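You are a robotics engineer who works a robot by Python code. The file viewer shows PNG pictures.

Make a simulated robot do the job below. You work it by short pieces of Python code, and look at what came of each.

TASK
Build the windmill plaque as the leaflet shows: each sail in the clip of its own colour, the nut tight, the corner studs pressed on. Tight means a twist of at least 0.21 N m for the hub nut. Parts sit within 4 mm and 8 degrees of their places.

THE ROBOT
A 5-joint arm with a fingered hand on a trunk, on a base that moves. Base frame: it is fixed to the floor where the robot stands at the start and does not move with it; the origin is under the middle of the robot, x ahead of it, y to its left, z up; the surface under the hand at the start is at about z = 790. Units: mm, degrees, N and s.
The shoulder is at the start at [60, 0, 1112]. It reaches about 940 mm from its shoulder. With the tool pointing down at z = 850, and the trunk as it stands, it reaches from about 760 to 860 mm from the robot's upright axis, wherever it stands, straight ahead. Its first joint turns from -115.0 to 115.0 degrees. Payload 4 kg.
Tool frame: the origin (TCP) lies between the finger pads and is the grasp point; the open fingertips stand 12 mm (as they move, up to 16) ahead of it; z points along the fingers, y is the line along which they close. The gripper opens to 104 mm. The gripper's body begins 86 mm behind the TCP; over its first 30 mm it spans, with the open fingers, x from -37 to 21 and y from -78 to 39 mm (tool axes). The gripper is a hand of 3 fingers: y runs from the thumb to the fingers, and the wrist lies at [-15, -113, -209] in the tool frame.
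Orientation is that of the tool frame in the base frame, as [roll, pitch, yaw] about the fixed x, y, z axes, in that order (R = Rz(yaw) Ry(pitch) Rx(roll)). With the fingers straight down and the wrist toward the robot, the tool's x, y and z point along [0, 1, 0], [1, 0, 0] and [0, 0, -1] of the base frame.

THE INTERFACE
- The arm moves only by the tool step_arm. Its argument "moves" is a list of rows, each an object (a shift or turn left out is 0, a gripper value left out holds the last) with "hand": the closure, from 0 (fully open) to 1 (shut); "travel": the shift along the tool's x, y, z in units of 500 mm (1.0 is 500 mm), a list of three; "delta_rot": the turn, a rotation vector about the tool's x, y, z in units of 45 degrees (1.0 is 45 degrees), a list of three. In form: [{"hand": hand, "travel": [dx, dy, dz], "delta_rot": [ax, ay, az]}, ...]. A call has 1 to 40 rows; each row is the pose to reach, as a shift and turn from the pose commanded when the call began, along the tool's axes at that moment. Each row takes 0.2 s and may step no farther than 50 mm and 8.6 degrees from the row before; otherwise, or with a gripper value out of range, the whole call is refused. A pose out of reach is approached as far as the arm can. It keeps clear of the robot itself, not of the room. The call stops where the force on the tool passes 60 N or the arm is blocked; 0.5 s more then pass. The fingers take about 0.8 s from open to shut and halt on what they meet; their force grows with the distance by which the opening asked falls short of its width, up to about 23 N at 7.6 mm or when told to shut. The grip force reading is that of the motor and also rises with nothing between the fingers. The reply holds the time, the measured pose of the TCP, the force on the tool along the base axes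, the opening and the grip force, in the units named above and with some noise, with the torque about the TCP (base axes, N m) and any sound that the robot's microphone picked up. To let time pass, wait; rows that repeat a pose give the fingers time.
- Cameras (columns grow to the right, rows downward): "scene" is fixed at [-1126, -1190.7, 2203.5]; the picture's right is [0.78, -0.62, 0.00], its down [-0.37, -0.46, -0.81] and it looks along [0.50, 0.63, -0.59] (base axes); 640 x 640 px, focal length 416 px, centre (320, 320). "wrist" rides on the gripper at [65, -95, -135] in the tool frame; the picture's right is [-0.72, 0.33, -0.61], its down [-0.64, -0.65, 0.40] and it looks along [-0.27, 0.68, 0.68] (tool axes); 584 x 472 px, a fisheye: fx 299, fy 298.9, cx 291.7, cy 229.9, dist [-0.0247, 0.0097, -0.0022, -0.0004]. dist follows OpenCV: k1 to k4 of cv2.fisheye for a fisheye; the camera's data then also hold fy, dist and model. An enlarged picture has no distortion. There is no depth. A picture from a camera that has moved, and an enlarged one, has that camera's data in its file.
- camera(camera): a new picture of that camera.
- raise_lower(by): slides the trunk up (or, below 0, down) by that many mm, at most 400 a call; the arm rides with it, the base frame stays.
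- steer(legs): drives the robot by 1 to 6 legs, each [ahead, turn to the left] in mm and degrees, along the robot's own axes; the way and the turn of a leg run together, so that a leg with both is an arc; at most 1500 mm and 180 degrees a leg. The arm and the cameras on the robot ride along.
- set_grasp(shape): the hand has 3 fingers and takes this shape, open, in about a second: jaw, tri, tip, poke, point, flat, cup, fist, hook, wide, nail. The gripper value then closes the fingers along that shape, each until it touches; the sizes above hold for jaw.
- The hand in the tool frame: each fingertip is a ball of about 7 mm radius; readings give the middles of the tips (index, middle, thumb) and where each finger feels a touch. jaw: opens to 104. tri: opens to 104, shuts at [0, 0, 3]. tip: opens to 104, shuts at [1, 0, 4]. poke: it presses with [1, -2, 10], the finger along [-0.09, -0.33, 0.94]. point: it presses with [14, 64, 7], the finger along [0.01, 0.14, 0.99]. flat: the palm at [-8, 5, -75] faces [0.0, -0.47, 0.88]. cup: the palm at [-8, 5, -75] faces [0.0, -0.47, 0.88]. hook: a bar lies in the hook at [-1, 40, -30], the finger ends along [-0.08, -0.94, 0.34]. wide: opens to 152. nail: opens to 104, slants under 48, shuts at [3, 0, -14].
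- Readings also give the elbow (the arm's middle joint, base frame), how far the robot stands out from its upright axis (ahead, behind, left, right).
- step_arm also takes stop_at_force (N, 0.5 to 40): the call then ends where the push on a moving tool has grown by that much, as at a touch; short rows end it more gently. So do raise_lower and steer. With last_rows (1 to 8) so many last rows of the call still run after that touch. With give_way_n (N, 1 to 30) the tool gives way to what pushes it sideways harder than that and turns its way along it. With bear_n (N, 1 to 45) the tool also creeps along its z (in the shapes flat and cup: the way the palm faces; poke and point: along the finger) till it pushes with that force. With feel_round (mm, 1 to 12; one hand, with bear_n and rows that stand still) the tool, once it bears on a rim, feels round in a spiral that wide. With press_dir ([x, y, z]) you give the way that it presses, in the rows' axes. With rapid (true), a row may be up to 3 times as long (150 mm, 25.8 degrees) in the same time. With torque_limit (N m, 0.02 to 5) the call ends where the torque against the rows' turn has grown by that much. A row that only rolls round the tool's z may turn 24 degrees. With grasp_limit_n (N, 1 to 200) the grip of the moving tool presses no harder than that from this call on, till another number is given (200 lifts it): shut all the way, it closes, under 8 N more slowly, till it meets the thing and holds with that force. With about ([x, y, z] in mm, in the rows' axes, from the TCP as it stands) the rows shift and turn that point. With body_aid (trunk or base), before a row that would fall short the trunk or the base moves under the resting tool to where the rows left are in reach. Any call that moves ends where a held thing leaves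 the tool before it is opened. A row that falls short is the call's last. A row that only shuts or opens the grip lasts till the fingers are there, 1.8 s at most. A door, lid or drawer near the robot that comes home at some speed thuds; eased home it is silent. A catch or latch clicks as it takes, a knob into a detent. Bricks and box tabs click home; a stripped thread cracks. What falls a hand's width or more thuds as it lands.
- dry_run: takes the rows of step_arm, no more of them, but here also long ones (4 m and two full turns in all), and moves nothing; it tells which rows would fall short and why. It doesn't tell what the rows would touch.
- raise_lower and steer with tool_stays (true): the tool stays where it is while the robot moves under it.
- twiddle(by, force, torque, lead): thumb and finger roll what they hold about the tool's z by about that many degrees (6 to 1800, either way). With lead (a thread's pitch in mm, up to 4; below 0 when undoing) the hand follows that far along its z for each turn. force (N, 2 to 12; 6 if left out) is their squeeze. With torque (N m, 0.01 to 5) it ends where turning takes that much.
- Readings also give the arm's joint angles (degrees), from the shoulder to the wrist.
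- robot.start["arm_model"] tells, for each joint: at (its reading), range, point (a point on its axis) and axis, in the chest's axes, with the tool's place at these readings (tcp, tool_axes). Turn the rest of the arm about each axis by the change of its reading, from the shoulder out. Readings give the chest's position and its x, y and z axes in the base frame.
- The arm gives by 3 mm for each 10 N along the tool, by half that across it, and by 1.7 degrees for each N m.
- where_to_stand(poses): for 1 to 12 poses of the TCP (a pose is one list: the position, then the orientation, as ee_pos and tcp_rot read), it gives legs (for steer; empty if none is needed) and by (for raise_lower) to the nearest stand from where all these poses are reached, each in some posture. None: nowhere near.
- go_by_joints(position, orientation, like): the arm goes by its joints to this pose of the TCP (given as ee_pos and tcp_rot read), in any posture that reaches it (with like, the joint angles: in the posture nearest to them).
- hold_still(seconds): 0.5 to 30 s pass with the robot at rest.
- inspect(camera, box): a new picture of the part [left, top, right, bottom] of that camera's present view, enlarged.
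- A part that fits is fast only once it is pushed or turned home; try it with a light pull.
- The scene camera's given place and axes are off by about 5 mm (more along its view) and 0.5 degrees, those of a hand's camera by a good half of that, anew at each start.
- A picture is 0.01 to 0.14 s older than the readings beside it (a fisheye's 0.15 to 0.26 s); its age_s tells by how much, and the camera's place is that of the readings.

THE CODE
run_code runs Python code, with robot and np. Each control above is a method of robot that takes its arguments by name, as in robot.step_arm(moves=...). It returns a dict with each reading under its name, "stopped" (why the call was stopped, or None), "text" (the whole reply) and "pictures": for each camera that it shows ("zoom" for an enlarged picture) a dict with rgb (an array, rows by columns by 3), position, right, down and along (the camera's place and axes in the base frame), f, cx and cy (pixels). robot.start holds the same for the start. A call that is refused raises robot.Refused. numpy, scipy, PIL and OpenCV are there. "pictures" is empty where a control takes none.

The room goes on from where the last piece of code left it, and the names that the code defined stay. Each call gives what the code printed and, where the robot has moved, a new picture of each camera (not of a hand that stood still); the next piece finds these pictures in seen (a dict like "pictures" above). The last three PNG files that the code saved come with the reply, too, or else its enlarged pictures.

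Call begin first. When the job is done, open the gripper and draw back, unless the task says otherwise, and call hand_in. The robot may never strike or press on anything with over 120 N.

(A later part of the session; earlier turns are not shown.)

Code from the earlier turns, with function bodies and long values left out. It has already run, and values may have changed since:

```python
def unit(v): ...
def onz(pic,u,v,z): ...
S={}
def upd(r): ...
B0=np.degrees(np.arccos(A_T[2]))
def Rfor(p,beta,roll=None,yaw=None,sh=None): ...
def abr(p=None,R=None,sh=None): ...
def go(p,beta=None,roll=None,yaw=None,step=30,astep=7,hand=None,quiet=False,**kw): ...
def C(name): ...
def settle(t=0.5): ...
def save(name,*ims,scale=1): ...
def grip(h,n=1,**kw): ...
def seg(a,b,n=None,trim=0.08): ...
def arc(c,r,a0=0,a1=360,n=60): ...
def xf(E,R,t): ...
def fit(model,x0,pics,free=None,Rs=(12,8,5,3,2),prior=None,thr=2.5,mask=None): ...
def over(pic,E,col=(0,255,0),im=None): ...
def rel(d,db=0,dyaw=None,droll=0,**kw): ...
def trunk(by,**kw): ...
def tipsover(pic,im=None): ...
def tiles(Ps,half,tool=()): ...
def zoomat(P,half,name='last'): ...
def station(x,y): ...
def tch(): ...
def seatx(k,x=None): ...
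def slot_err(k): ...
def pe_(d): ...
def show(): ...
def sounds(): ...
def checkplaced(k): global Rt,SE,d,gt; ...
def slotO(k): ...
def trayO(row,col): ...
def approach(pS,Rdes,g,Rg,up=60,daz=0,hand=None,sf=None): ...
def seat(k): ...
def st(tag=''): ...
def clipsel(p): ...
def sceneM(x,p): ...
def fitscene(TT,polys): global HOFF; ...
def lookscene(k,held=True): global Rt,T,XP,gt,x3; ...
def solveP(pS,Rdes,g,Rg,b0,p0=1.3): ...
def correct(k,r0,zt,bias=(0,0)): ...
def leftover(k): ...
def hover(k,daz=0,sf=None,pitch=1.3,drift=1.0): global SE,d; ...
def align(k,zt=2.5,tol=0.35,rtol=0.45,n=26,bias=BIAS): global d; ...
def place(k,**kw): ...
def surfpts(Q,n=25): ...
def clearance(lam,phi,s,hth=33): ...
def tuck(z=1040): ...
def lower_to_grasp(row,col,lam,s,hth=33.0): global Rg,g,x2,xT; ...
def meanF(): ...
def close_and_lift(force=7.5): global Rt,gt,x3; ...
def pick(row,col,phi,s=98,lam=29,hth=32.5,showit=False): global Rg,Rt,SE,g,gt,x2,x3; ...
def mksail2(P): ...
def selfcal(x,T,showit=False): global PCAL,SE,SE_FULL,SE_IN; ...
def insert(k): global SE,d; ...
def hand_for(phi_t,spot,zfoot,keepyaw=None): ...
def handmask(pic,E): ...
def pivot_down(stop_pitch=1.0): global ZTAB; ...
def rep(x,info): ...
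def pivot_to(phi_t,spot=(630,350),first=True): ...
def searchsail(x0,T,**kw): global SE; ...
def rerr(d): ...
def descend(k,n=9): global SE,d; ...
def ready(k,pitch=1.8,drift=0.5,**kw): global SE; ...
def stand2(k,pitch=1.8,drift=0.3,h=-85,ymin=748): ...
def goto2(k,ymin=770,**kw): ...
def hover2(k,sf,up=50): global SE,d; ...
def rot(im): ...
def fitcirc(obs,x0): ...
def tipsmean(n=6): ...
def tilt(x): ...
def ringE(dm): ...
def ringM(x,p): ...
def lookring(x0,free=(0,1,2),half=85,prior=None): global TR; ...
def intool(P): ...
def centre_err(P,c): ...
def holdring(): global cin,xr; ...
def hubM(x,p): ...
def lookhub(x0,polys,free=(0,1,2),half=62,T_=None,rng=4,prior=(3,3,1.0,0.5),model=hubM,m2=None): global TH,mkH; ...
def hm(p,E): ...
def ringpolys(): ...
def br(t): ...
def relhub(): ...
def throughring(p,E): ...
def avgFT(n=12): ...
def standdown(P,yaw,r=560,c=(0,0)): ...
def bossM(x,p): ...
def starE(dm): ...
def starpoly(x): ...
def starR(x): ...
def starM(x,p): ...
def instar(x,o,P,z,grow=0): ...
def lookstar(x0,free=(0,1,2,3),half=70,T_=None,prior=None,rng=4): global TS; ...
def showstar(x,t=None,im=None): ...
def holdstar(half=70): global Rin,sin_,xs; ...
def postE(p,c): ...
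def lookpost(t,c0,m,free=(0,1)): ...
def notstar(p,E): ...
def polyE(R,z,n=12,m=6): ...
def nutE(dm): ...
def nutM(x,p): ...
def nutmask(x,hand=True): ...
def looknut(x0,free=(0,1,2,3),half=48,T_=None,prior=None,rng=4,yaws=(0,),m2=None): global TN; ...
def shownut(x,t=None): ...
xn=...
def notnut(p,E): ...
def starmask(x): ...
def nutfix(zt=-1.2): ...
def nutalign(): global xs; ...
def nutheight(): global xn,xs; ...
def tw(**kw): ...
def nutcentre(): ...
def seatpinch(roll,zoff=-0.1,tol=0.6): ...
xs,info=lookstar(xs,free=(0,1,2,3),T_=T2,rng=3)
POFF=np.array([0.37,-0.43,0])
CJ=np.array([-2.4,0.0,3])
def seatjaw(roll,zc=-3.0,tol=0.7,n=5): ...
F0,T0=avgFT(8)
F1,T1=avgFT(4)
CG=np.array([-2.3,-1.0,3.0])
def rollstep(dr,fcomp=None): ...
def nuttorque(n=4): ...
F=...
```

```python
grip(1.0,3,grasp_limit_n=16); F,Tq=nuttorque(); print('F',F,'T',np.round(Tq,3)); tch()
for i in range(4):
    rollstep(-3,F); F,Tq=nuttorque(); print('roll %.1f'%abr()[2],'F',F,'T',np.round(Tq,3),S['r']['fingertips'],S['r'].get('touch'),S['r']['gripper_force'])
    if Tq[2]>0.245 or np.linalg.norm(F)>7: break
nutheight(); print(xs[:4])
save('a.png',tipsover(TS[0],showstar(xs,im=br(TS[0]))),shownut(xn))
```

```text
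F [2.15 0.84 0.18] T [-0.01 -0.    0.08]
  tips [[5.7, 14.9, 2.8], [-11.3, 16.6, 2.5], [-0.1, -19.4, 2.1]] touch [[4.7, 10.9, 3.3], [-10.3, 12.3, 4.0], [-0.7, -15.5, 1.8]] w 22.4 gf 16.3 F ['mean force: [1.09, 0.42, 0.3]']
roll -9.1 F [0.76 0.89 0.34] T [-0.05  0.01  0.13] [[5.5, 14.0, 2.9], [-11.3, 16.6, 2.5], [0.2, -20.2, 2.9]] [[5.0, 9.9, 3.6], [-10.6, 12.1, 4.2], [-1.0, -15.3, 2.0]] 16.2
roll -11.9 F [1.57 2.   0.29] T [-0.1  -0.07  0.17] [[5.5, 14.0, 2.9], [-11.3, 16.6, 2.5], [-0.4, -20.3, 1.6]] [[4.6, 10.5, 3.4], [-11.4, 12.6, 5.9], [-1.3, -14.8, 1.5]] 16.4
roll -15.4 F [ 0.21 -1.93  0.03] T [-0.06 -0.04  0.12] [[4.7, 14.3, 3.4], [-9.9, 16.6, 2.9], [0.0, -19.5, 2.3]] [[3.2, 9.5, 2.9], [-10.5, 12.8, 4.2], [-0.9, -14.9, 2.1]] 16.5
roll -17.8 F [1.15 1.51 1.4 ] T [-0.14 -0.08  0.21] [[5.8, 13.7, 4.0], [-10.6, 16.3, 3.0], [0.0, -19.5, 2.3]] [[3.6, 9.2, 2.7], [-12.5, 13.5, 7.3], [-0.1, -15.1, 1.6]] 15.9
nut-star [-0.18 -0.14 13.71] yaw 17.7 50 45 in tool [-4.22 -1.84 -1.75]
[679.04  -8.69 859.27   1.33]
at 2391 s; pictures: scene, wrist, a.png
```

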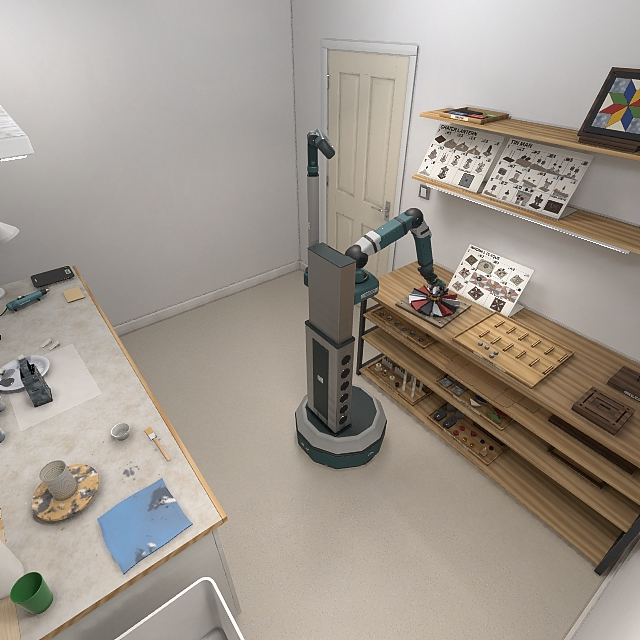

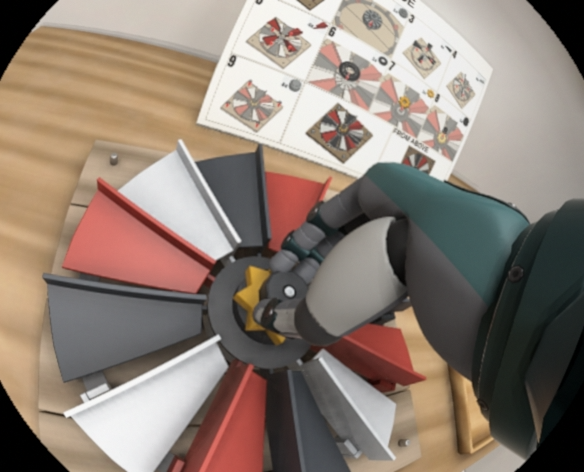

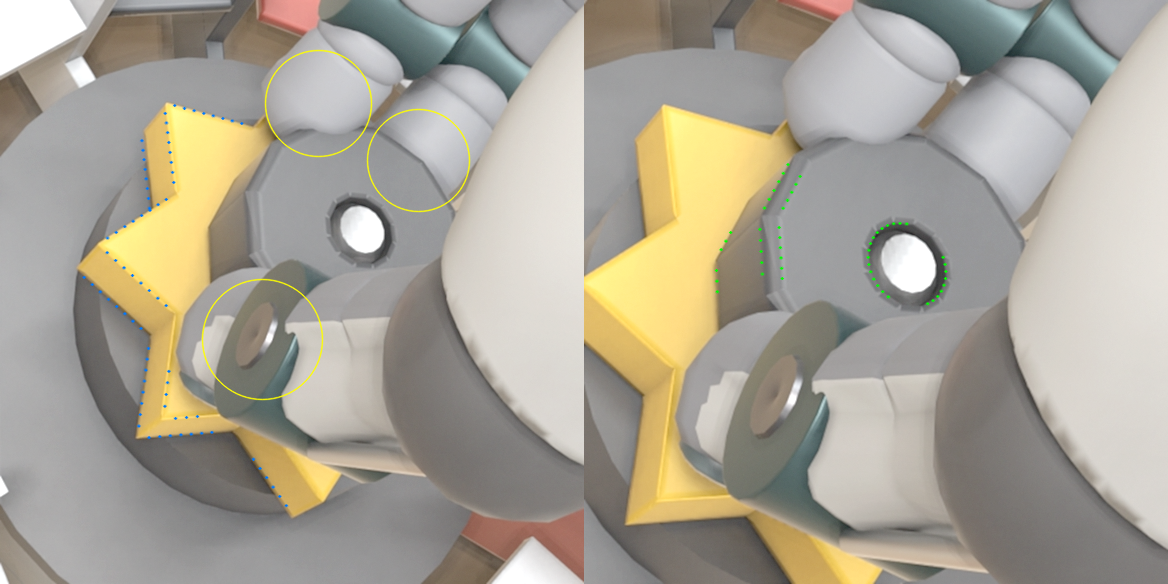

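```python
grip(0.6,3); settle(); tch(); trunk(4); 
def setroll(ro):
    az,b,r,_=abr(); R0=Rfor(S['p'],b,r); R1=Rfor(S['p'],b,ro); go(S['p']+R0@CG-R1@CG,b,ro,quiet=True,astep=4,stop_at_force=4); settle()
setroll(0); nutheight(); setroll(19); seatjaw(19,zc=-3.2); tch(); print(xs[:4])
F0,T0=avgFT(10); print('free',F0,np.round(T0,3))
save('a.png',tipsover(TS[0],showstar(xs,im=br(TS[0]))),shownut(xn))
```

```text
tips [[6.4, 27.7, 3.6], [-11.2, 28.0, 4.3], [-0.5, -29.7, 3.2]] touch None w 43.5 gf 0.1 F ['mean force: [0.21, -0.25, 0.36]']
nut-star [ 0.01  0.12 13.4 ] yaw 17.9 105 45 in tool [-3.66 -1.78  2.35]
nut-star [ 0.4  -0.64 12.89] yaw 18.1 113 52 in tool [-3.29 -2.19  2.83]
nut-star [ 0.47 -0.66 12.85] yaw 18.0 123 49 in tool [-2.86 -0.19  0.62]
seated [ 0.25 -0.23  0.22] [-9.15 37.56 18.91 -0.14]
  tips [[6.4, 27.7, 3.6], [-11.2, 28.0, 4.3], [-0.5, -29.7, 3.2]] touch None w 43.5 gf 0.1 F ['mean force: [0.28, 0.43, -0.22]']
[679.32  -8.68 859.08   1.33]
free [ 0.01 -0.08  0.14] [ 0.01 -0.   -0.01]
at 2404 s; pictures: scene, wrist, a.png
```

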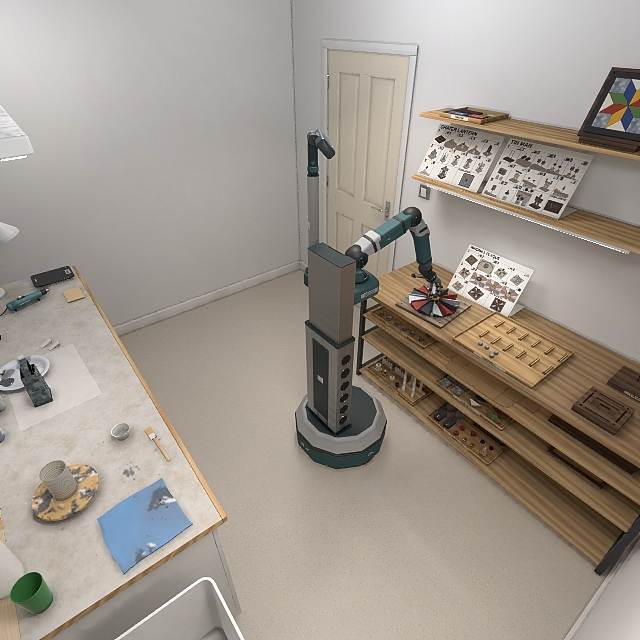

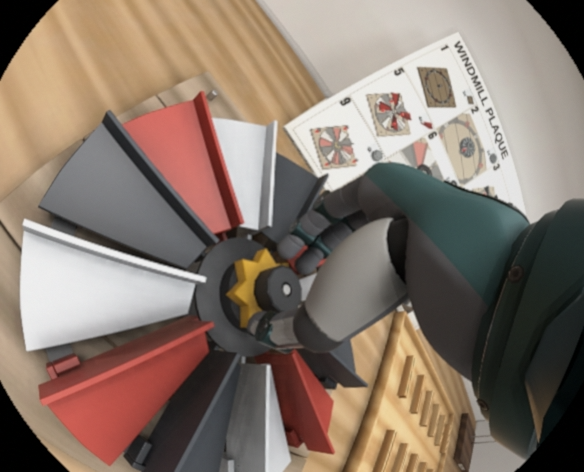

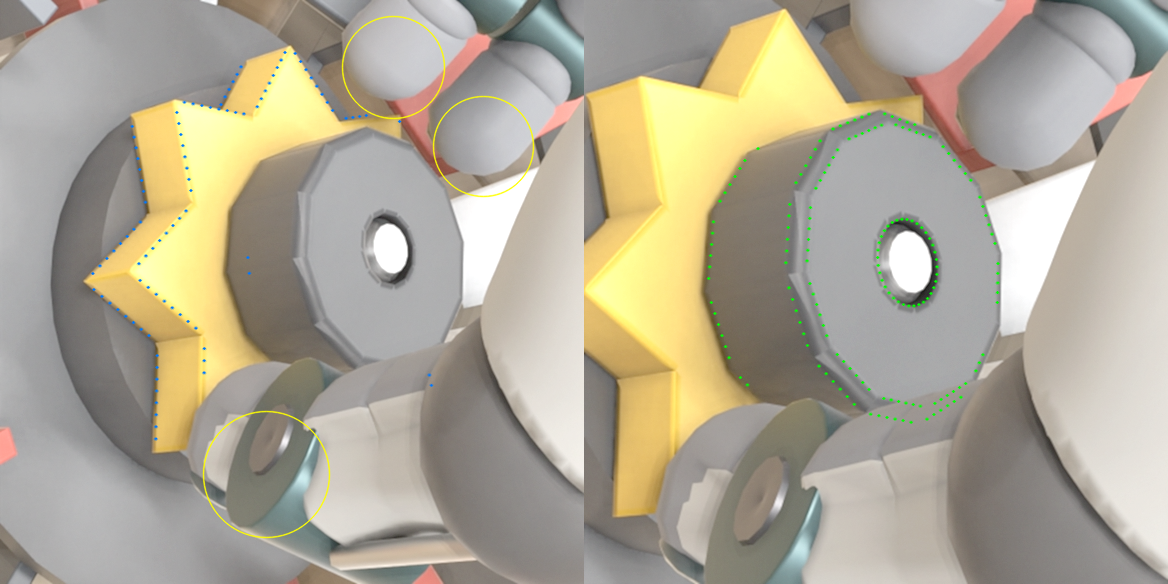

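```python
trunk(-0.5); grip(1.0,1,grasp_limit_n=12); grip(1.0,2); grip(1.0,3,grasp_limit_n=20); F,Tq=nuttorque(3); print('F',F,'T',np.round(Tq,3)); tch()
def stroke(dr,n,goal=0.255,rmin=-11):
    global F,Tq
    for i in range(n):
        if np.linalg.norm(F)>6 or None in (S['r'].get('touch') or [None]): print('hold not sound'); break
        rollstep(dr,F); F,Tq=nuttorque(4); print('roll %.1f'%abr()[2],'F',F,'Tz %.3f'%Tq[2],np.round(Tq[:2],2),S['r'].get('touch'),S['r']['gripper_force'])
        if Tq[2]>goal or abr()[2]<rmin: break
stroke(-4,5); nutheight()
save('a.png',tipsover(TS[0],showstar(xs,im=br(TS[0]))),shownut(xn))
```

```text
F [ 0.36 -0.73  0.35] T [ 0.02 -0.12 -0.11]
  tips [[6.8, 19.5, 4.6], [-10.6, 17.0, 3.5], [0.1, -19.4, 2.6]] touch [[9.9, 19.7, 12.3], [-8.3, 13.2, 2.6], [0.2, -14.9, 2.1]] w 20.8 gf 20.2 F ['mean force: [0.46, -0.51, 0.44]']
roll 15.2 F [-1.58 -1.76  0.25] Tz -0.009 [-0.05 -0.04] [[10.2, 19.8, 11.1], [-8.2, 13.4, 3.0], [0.0, -15.2, 3.3]] 20.1
roll 11.3 F [-1.36 -4.77  0.34] Tz 0.145 [-0.03  0.04] [[5.0, 13.3, 3.7], [-10.0, 13.0, 3.3], [-0.6, -15.0, 2.8]] 20.0
roll 7.3 F [-1.73 -4.63 -0.12] Tz 0.200 [-0.02  0.02] [[5.0, 13.1, 4.4], [-8.5, 13.5, 3.8], [-0.6, -14.6, 3.3]] 19.7
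roll 2.7 F [ 2.81  7.66 -0.18] Tz -0.048 [-0.04 -0.  ] [[5.3, 11.4, 3.4], [-8.9, 12.6, 2.5], [3.0, -13.2, 3.4]] 20.1
hold not sound
nut-star [ 0.25 -0.18 13.19] yaw 16.6 25 56 in tool [-4.3  -0.46 -0.32]
at 2421 s; pictures: scene, wrist, a.png
```

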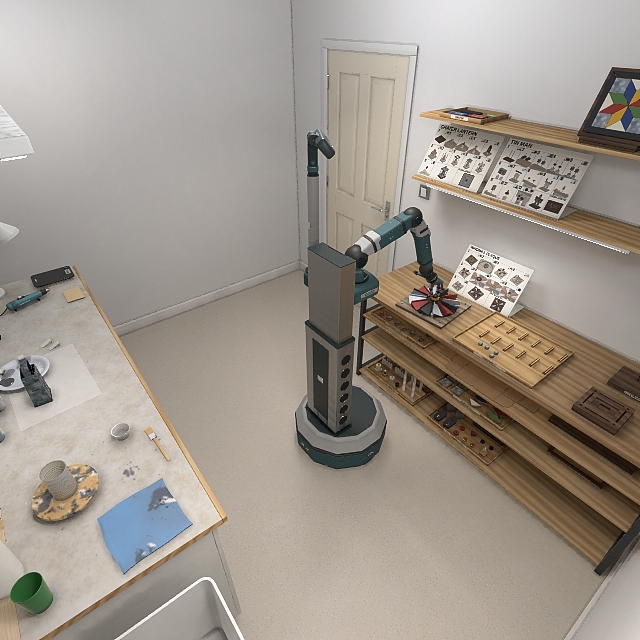

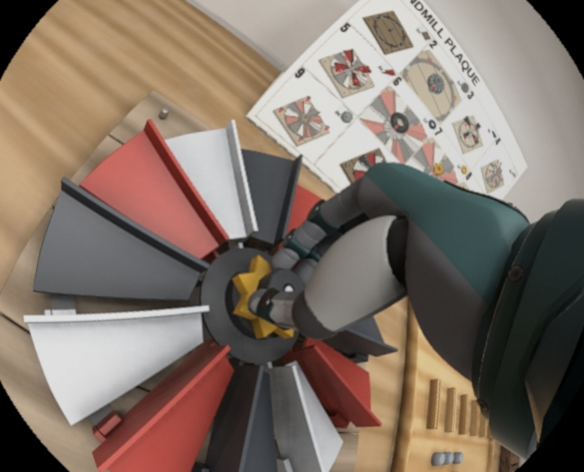

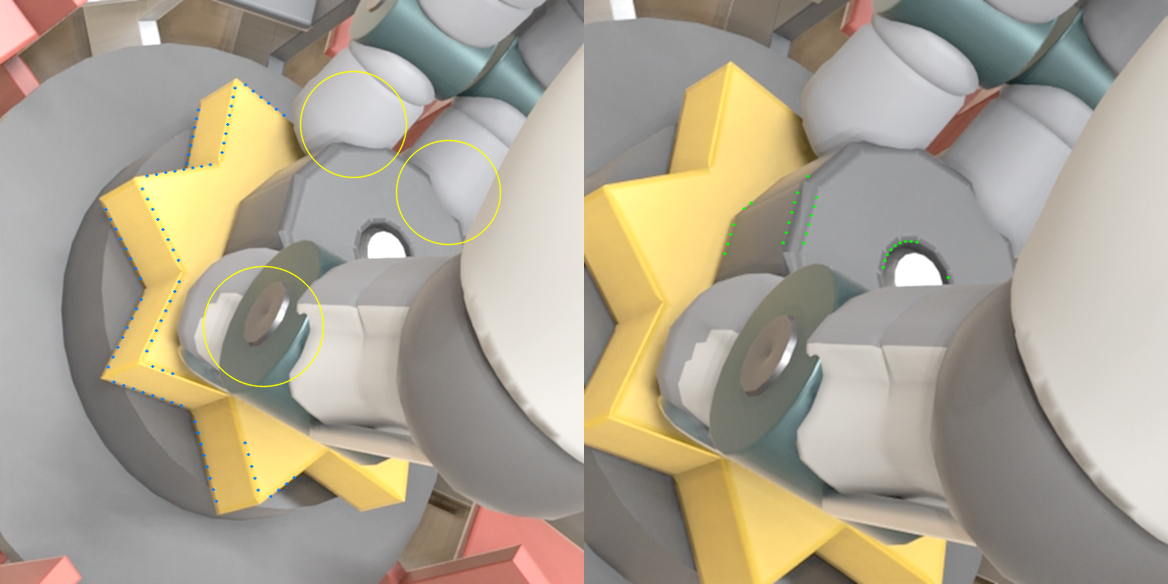

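```python
grip(0.6,3); settle(); tch(); trunk(3); setroll(0); nutheight(); nutheight()
T2=tiles([xs[:3]-[0,0,3]],55); xs,info=lookstar(xs,free=(0,1,2,3),T_=T2,rng=3); print(xs[:4],info)
save('a.png',tipsover(TS[0],showstar(xs,im=br(TS[0]))),shownut(xn))
```

```text
tips [[6.9, 27.2, 4.2], [-10.6, 28.1, 4.0], [1.3, -29.1, 3.8]] touch None w 41.1 gf 0.0 F ['mean force: [-0.13, -0.14, 0.01]']
nut-star [ 0.66 -0.68 12.98] yaw 17.0 110 49 in tool [-2.82  0.31  2.88]
nut-star [ 0.66 -0.71 12.94] yaw 16.9 110 49 in tool [-2.83  0.36  2.95]
[676.76 -11.01 858.18   1.33] {'n': 49, 'inl': 0.14, 'med': 0.35}
at 2426 s; pictures: scene, wrist, a.png
```

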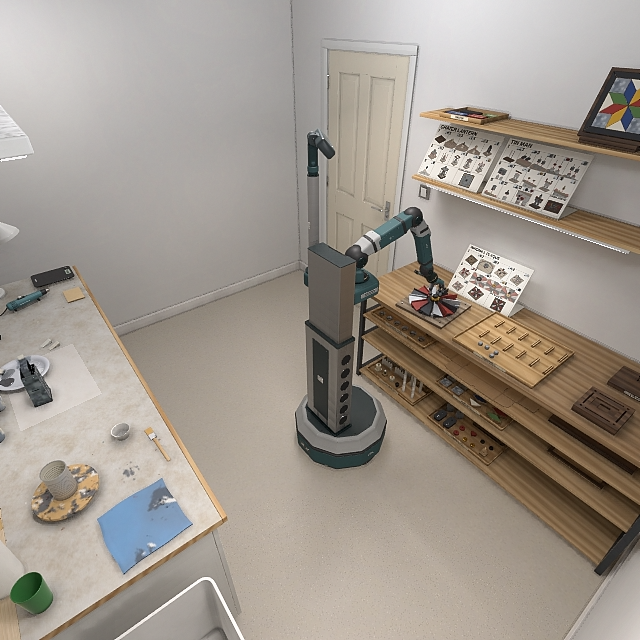

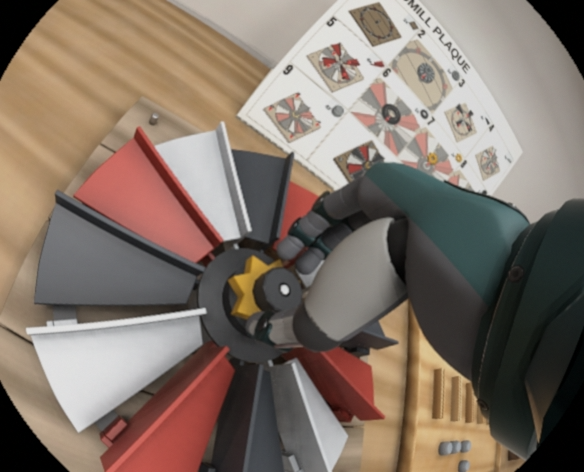

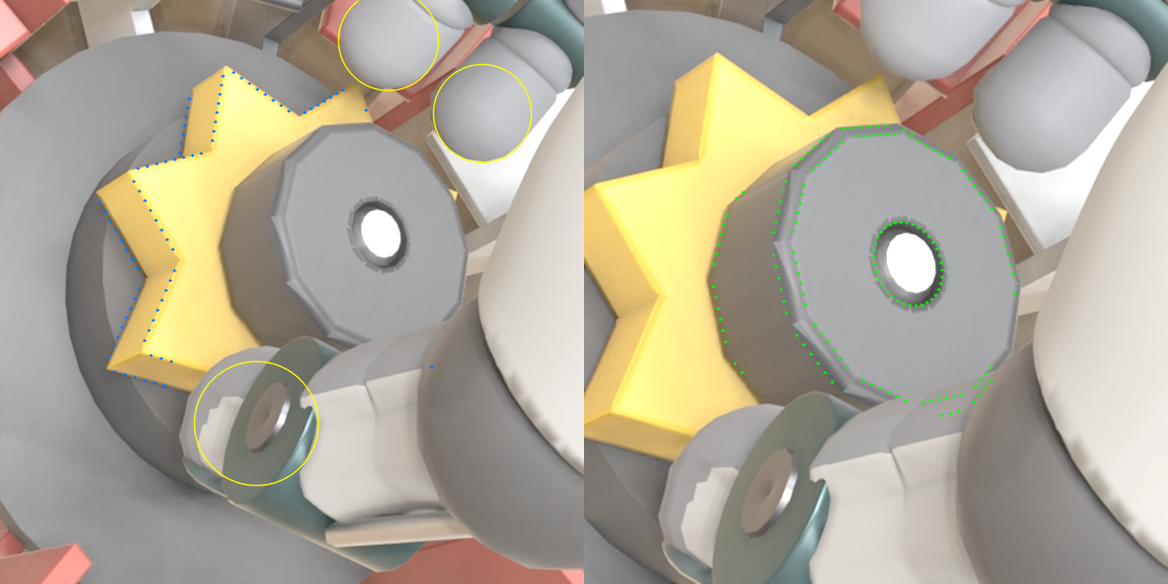

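```python
N=xs[:3]+POFF+[0,0,13.4]; b=standdown(N,2.5,570,CJ[:2]); print(b)
trunk(60); station(*b); go(N+[0,0,40],B0+0.5,0,quiet=True); settle()
seatjaw(9,zc=17,n=2); trunk(-19,stop_at_force=3); settle(); CJ=np.array([-2.2,-0.6,3]); seatjaw(9,zc=-3.2); tch()
F0,T0=avgFT(10); print('free',F0,np.round(T0,3))
save('a.png',tipsover(TS[0],showstar(xs,im=br(TS[0]))),shownut(xn))
```

```text
[ 47.78 -49.  ]
station [ 47.78 -49.  ] [ 47.2  -51.4   -0.65] 
nut-star [ 0.76 -0.45 12.48] yaw 16.9 120 95 in tool [-0.35 -0.95 39.7 ]
nut-star [ 1.46 -0.73 11.83] yaw 17.0 110 80 in tool [-1.39 -0.43 21.07]
seated [-1.08 -1.02  0.38] [ 3.27 37.54  9.08  0.02]
nut-star [-0.76  0.24 14.49] yaw 17.0 120 56 in tool [-3.51  1.27  2.97]
nut-star [ 1.54 -0.74 12.  ] yaw 17.2 115 56 in tool [-1.5  -1.11 -1.49]
nut-star [ 1.44 -0.71 12.03] yaw 17.1 110 49 in tool [-2.84  0.08  1.14]
seated [ 0.31  0.05 -0.08] [ 3.31 37.49  9.04  0.08]
  tips [[6.9, 27.2, 4.2], [-10.6, 28.1, 4.0], [1.3, -29.1, 3.8]] touch None w 41.2 gf 0.0 F ['mean force: [-0.26, 0.37, 0.45]']
free [0.04 0.11 0.02] [-0.02  0.01  0.01]
at 2451 s; pictures: scene, wrist, a.png
```

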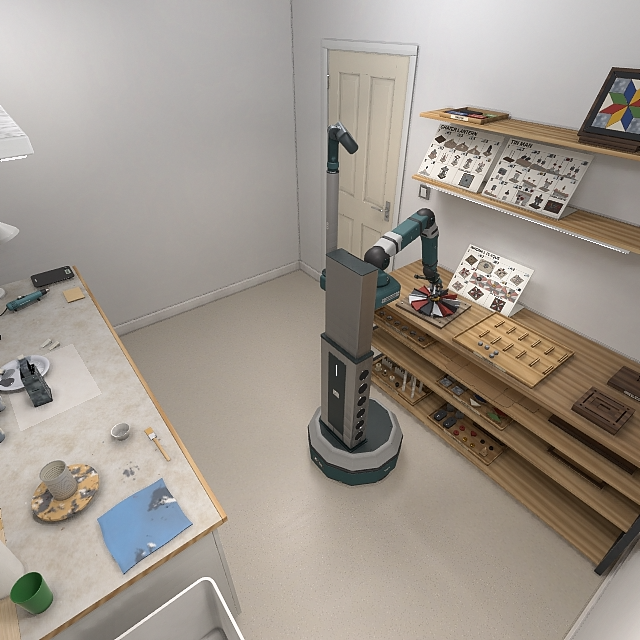

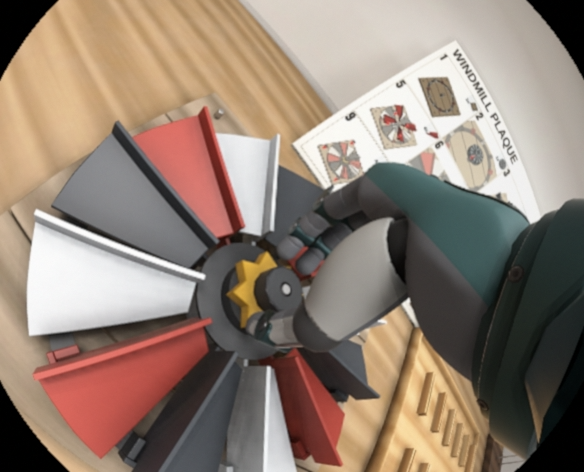

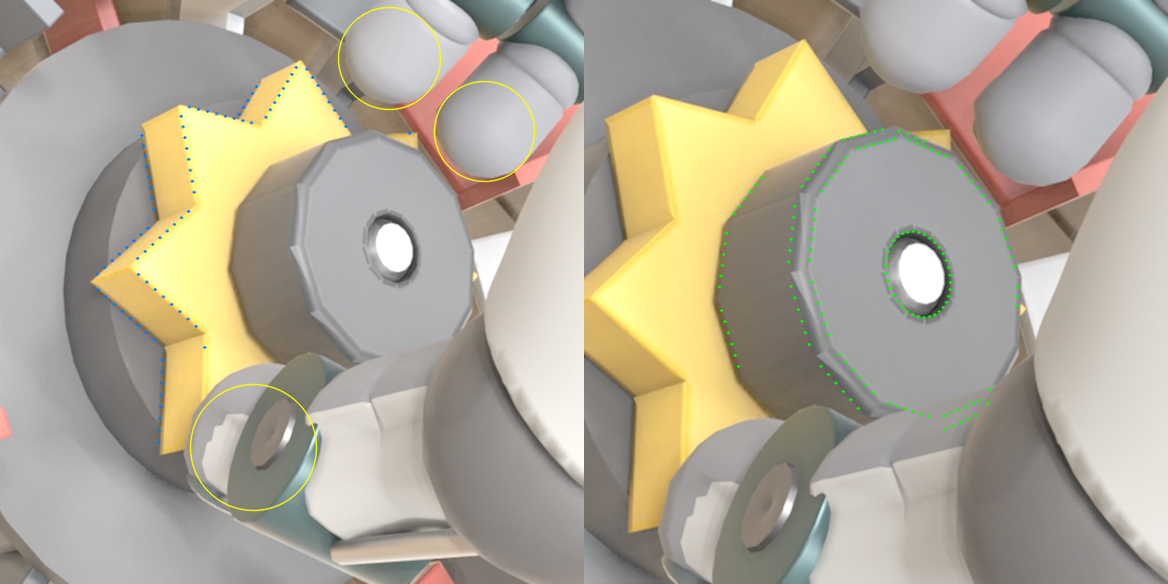

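```python
T0=np.zeros(3); F0=np.zeros(3); CG=np.array([-2.3,-0.6,3.0])
def quickstroke(goal=0.27,rmin=-10,force=22,dr=-3):
    grip(1.0,1,grasp_limit_n=12); grip(1.0,1); grip(1.0,2,grasp_limit_n=force); F,Tq=nuttorque(1); t=S['r'].get('touch'); print('closed F',F,'Tz %.3f'%Tq[2],t)
    log=[]
    if t and None not in t and max(a[2] for a in t)<6.5 and np.linalg.norm(F)<6:
        for i in range(9):
            az,b,r,_=abr(); R0=Rfor(S['p'],b,r); R1=Rfor(S['p'],b,r+dr)
            go(S['p']+R0@CG-R1@CG+np.clip((F-[0,0.7,0])*[0.15,0.2,0.1],-0.9,0.9),b,r+dr,quiet=True,astep=5); sounds()
            F=S['F'].copy(); tz=(S['T']-np.cross(S['R']@CG/1000,F))[2]; t=S['r'].get('touch')
            print('roll %.1f'%abr()[2],'F',F,'Tz %.3f'%tz,t,S['r']['fingertips'][2])
            if tz>goal or abr()[2]<rmin or np.linalg.norm(F)>7 or not t or None in t: break
        if np.linalg.norm(F)<7:
            for i in range(3): settle(); log.append(S['T'][2]); 
            print('held Tz',log,S['F'],S['r'].get('touch'))
    grip(0.6,3); settle(); tch()
quickstroke()
trunk(3); setroll(0); nutheight(); nutheight()
T2=tiles([xs[:3]-[0,0,3]],55); xs,info=lookstar(xs,free=(0,1,2,3),T_=T2,rng=3); print(xs[:4],info)
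save('a.png',tipsover(TS[0],showstar(xs,im=br(TS[0]))),shownut(xn))
```

```text
closed F [-0.41  2.31 -0.26] Tz 0.101 [[2.9, 13.4, 4.4], [-10.5, 13.9, 3.5], [-0.2, -13.8, 2.5]]
roll 6.0 F [-1.   1.9 -0.1] Tz 0.133 [[3.7, 13.2, 4.0], [-10.2, 15.1, 3.8], [-0.5, -13.6, 2.8]] [-0.9, -19.0, 2.1]
roll 3.3 F [-1.6  3.1  0.3] Tz 0.145 [[4.3, 13.4, 4.5], [-10.3, 14.5, 4.1], [-2.5, -13.3, 2.2]] [-2.6, -19.2, 2.9]
roll 0.4 F [-1.1  2.6  0.2] Tz 0.194 [[4.7, 13.4, 3.8], [-8.4, 15.2, 4.0], [-2.1, -13.9, 3.0]] [-2.6, -19.2, 2.9]
roll -2.7 F [-0.8  0.3 -0.5] Tz 0.172 [[5.6, 13.0, 3.5], [-9.9, 15.8, 4.1], [-2.3, -14.4, 3.1]] [-2.1, -18.8, 3.5]
roll -5.5 F [-1.6  0.9 -0.5] Tz 0.244 [[4.8, 12.3, 3.4], [-8.9, 14.4, 4.4], [-2.0, -14.7, 3.6]] [-1.9, -19.1, 3.3]
roll -8.4 F [-3.  -0.7 -0.5] Tz 0.275 [[4.9, 13.4, 2.6], [-8.7, 14.9, 3.9], [-0.5, -13.9, 3.3]] [-1.9, -19.1, 3.3]
held Tz [np.float64(0.3), np.float64(0.28), np.float64(0.28)] [-3.  -1.7 -0.1] [[5.5, 12.6, 2.9], [-9.2, 14.8, 3.9], [-1.1, -14.5, 2.6]]
  tips [[6.1, 27.4, 4.3], [-11.1, 28.7, 4.2], [0.8, -28.6, 3.4]] touch None w 42.7 gf 0.1 F ['mean force: [0.14, 0.19, -0.32]']
nut-star [ 1.3  -0.86 11.69] yaw 10.4 118 45 in tool [-3.41  0.9   3.65]
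nut-star [ 0.87 -0.71 12.28] yaw 10.3 118 45 in tool [-3.32  0.68  3.34]
[675.61  -9.99 858.32   0.79] {'n': 52, 'inl': 0.15, 'med': 0.37}
at 2465 s; pictures: scene, wrist, a.png
```

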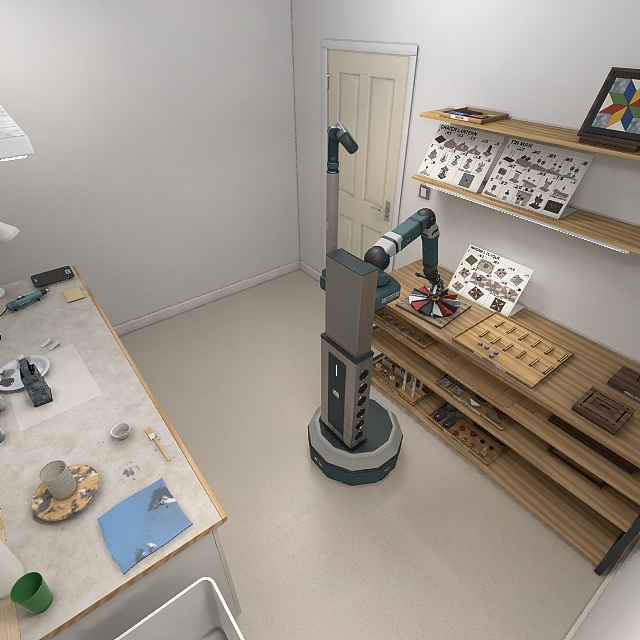

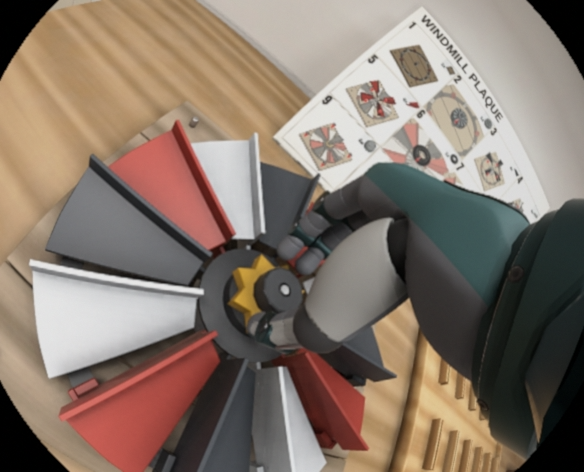

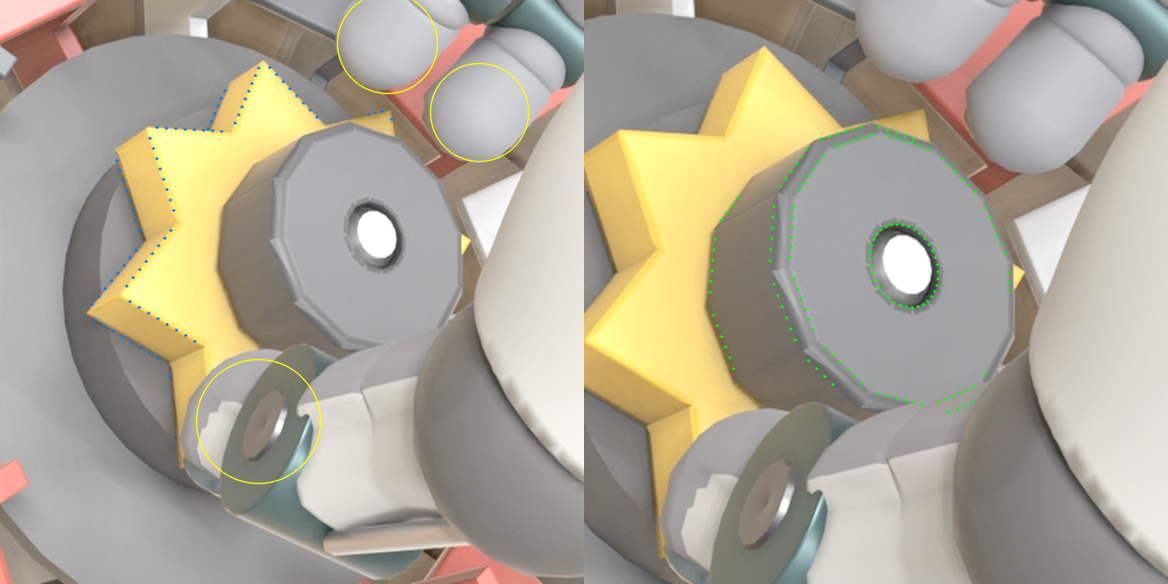

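```python
trunk(45); grip(0.6,1,grasp_limit_n=6); upd(robot.set_grasp(shape='tip')); grip(0.66,2)
PC=np.array([676.0,-10.3]); PEG={}
for nme,a in (('FL',45),('NL',135),('NR',225),('FR',315)): PEG[nme]=np.r_[PC+182.3*np.array([np.cos(np.radians(a+4.3)),np.sin(np.radians(a+4.3))]),812.3]
print(PEG)
ims=[]
for nme,off in (('FL',[30,-5]),('NL',[10,5]),('NR',[5,-20]),('FR',[25,-20])):
    P=PEG[nme]; go([P[0]+off[0],P[1]+off[1],915],B0,0,quiet=True); go([P[0]+off[0],P[1]+off[1],880],B0,0,quiet=True,stop_at_force=4); settle()
    ims.append(br(zoomat(P+[0,0,5],26,'peg'+nme))); rel([0,0,35])
save('a.png',*ims,scale=0.75)
```

```text
{'FL': array([794.88, 127.91, 812.3 ]), 'NL': array([537.79, 108.58, 812.3 ]), 'NR': array([ 557.12, -148.51,  812.3 ]), 'FR': array([ 814.21, -129.18,  812.3 ])}
at 2492 s; pictures: scene, wrist, a.png
```

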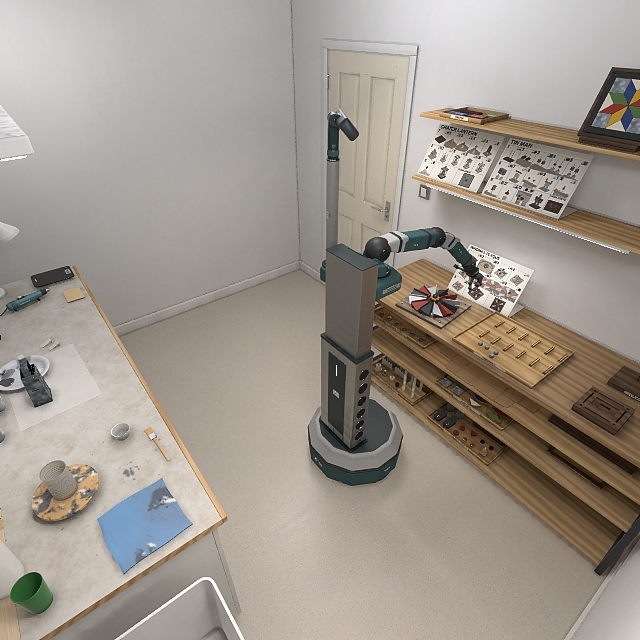

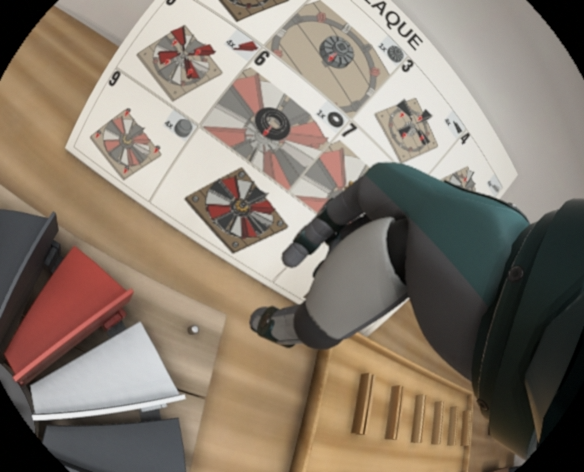

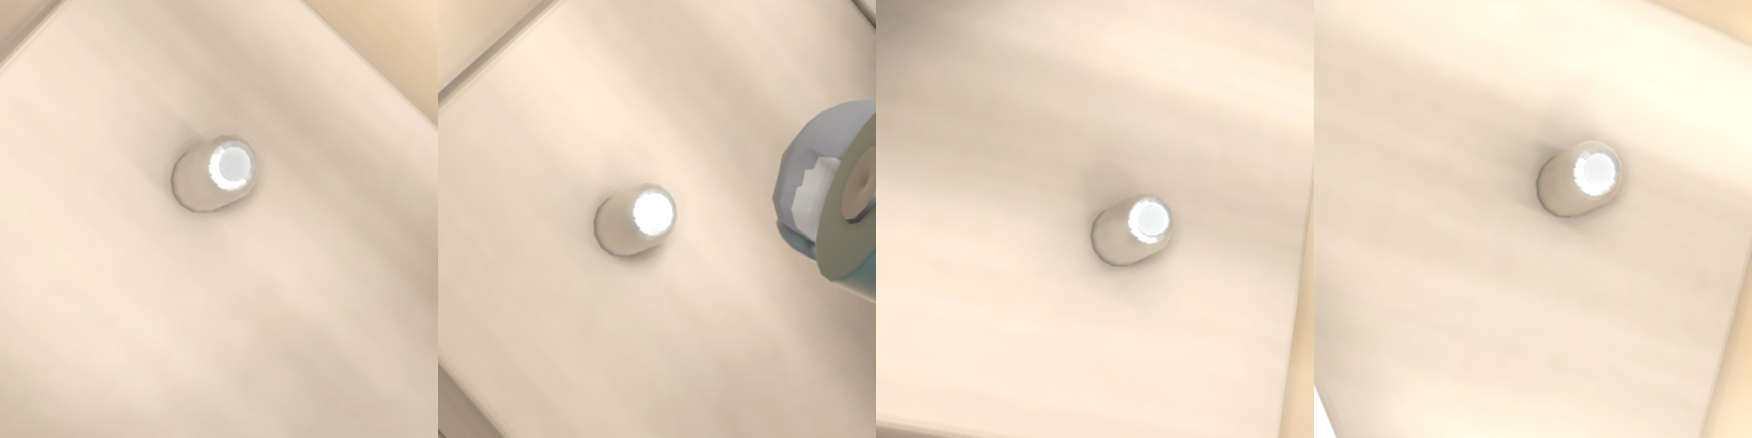

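```python
def cylE(p,c,r,z0,z1,near=True,nside=12,n=30,lim=80):
    v=unit(np.r_[(np.array(c[:2])-p['position'][:2]),0]); nn=np.array([-v[1],v[0],0]); a=np.degrees(np.arctan2(-v[1],-v[0])); c0=np.r_[c[:2],0]
    E=[arc(c0+[0,0,z0],r,a-lim,a+lim,n)]
    for s in(-1,1): E.append(seg(c0+s*r*nn+[0,0,z0+0.5],c0+s*r*nn+[0,0,z1],nside,0))
    return np.vstack(E)
def pegM(x,p): return cylE(p,x,x[3],x[2],x[2]+8)
for nme,(u,v),(u2,v2) in (('FL',(203,181),(233,164)),('NL',(187,226),(216,212)),('NR',(246,235),(277,218)),('FR',(254,186),(284,172))):
    pic=C('peg'+nme); x=np.r_[onz(pic,u/0.75,v/0.75,812.3),4.0]
    x,i=fit(pegM,x,[pic],free=[0,1,3],Rs=(6,4,3),thr=1.0); zs=np.arange(815,830,0.1); dd=[np.linalg.norm(onz(pic,u2/0.75,v2/0.75,z)[:2]-x[:2]) for z in zs]
    print(nme,x,i,'top z',zs[np.argmin(dd)],min(dd)); PEG[nme]=x[:3].copy()
print(np.mean(list(PEG.values()),0))
STUD=dict(A=[583.5,-397.5],B=[584.2,-436.8],C=[583,-487.5],D=[543.5,-488.5])
go([600,-330,900],B0,0,quiet=True); go([565,-385,845],B0,0,quiet=True); settle(); a=zoomat([584,-417,803],60,'sa')
go([530,-350,835],B0,0,quiet=True,stop_at_force=4); settle(); b=zoomat([584,-417,803],45,'sb'); st()
save('a.png',br(a),br(b),scale=1.4)
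```

```text
FL [796.85 131.58 812.3    3.87] {'n': 54, 'inl': 0.91, 'med': 0.24} top z 821.9000000000016 0.1320022571760152
NL [534.17 110.05 812.3    3.85] {'n': 54, 'inl': 0.93, 'med': 0.19} top z 821.5000000000015 0.035443815054152
NR [ 556.35 -153.    812.3     3.87] {'n': 54, 'inl': 0.96, 'med': 0.14} top z 822.6000000000017 0.09535544330327825
FR [ 819.11 -132.58  812.3     3.9 ] {'n': 54, 'inl': 0.93, 'med': 0.19} top z 821.8000000000015 0.1409444947970839
[676.62 -10.99 812.3 ]
 t 2498.7 p [ 530.32 -348.51  834.94] abr [-36.69  36.95  -0.49  -0.05] F [ 0.4  0.9 -0.7] T [-0.02 -0.01 -0.01] w 37.0 gf 0.1 q [ 36.   77.9  97.9 -32.8   0.4] base [ 47.9 -51.6  -0.7] cz 1361.2
at 2499 s; pictures: scene, wrist, a.png
```

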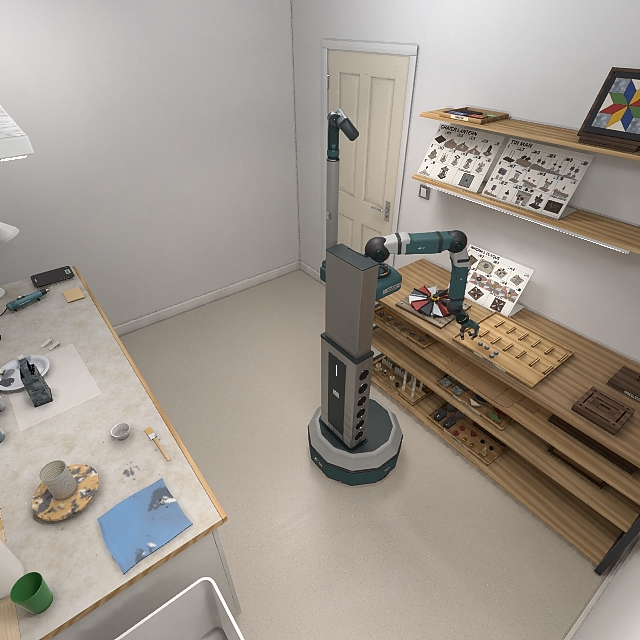

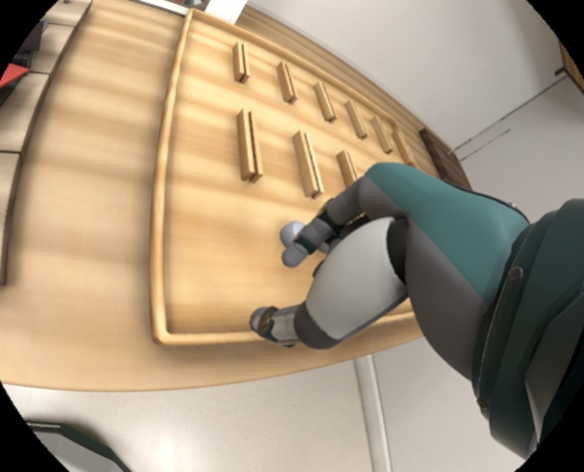

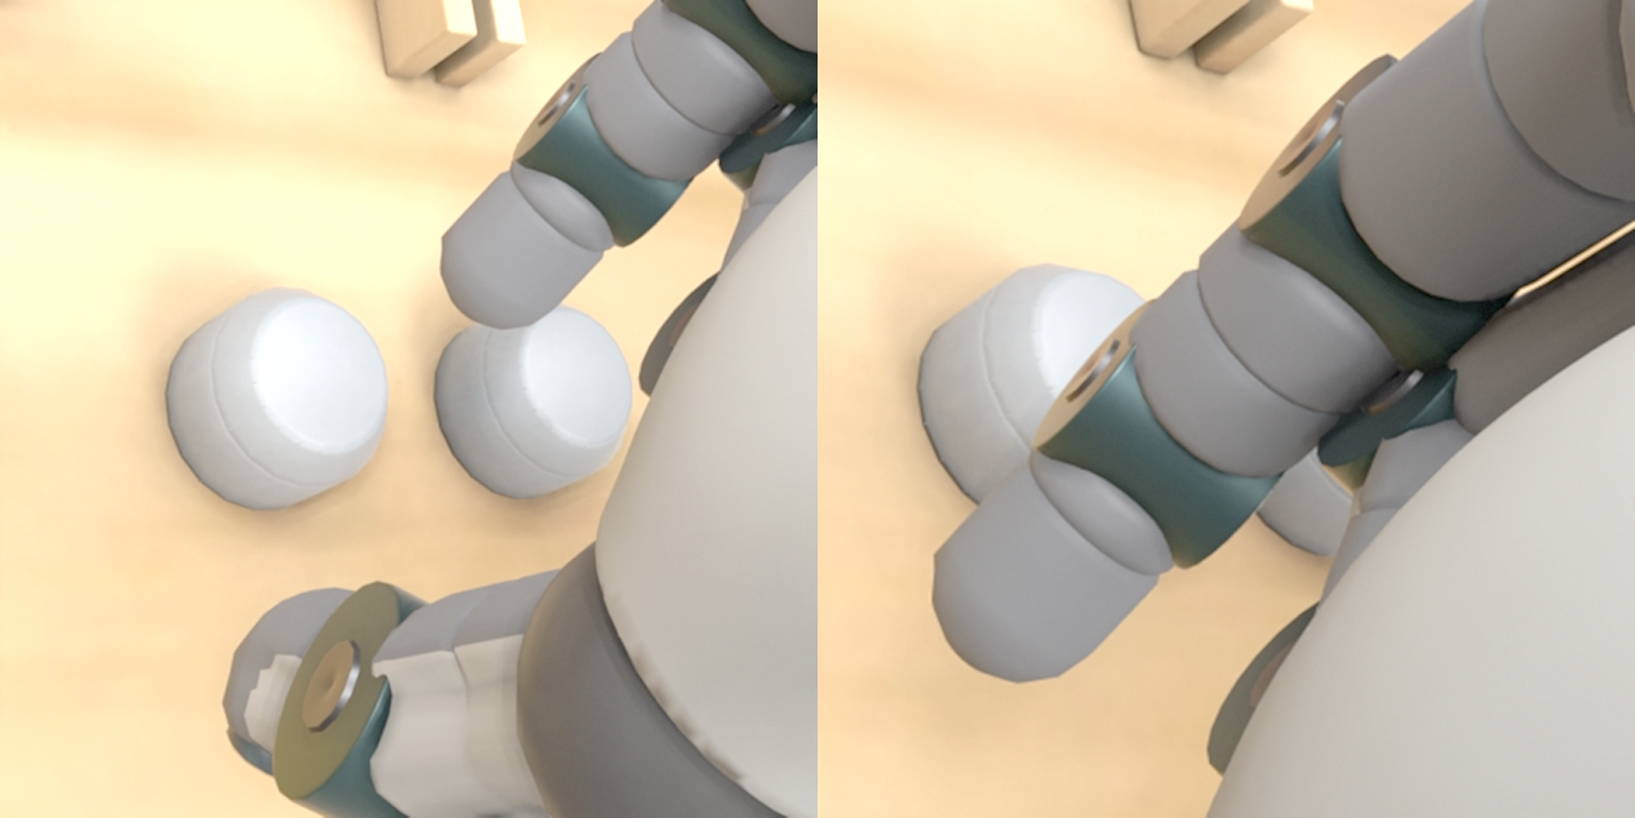

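```python
def studL(p,x):
    """stud edges in its own frame; x = base centre, roll, pitch, r, seam height, top radius, height"""
    R=tilt(x); q=dict(position=R.T@(p['position']-x[:3])); r,h1,rt,H=x[5:9]
    o=q['position']; a=np.degrees(np.arctan2(o[1],o[0]))
    return np.vstack([cylE(q,[0,0],r,0,h1,nside=8,n=50),arc([0,0,h1],r,a-75,a+75,30),arc([0,0,H],rt,n=60)])
def studM(x,p): return xf(studL(p,x),tilt(x),x[:3])
pic=C('sa'); best=[]
for nme,(u,v) in (('A',(318,370)),('B',(572,375))):
    for H in (14,16,18):
        x=np.r_[onz(pic,u/1.4,v/1.4,796.2+H)[:2],796.2,0,0,12.3,H*0.58,8.8,H]
        x,i=fit(studM,x,[pic],free=[0,1,5,6,7,8],Rs=(12,8,5,3,2),thr=1.0,mask=hm); print(nme,x,i); best.append((i['inl'],x))
x=max(best[:3],key=lambda a:a[0])[1]; SD=x[5:].copy()
save('a.png',over(pic,studM(x,pic),(255,0,0))[170:400,90:320],scale=3.5)
```

```text
A [ 582.69 -397.63  796.2     0.      0.     11.9     9.67    9.15   14.33] {'n': 156, 'inl': 0.94, 'med': 0.18}
A [ 582.7  -397.63  796.2     0.      0.     11.9     7.6     9.15   14.33] {'n': 156, 'inl': 0.87, 'med': 0.2}
A [ 581.99 -396.08  796.2     0.      0.     11.73    7.49    9.04   16.52] {'n': 156, 'inl': 0.63, 'med': 0.37}
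B [ 583.11 -436.22  796.2     0.      0.     11.9     7.38    9.17   14.36] {'n': 156, 'inl': 0.53, 'med': 0.16}
B [ 583.12 -436.22  796.2     0.      0.     11.89    7.3     9.18   14.36] {'n': 156, 'inl': 0.54, 'med': 0.16}
B [ 582.51 -433.7   796.2     0.      0.     11.87    3.74    9.06   16.9 ] {'n': 156, 'inl': 0.45, 'med': 0.51}
at 2499 s; pictures: a.png
```

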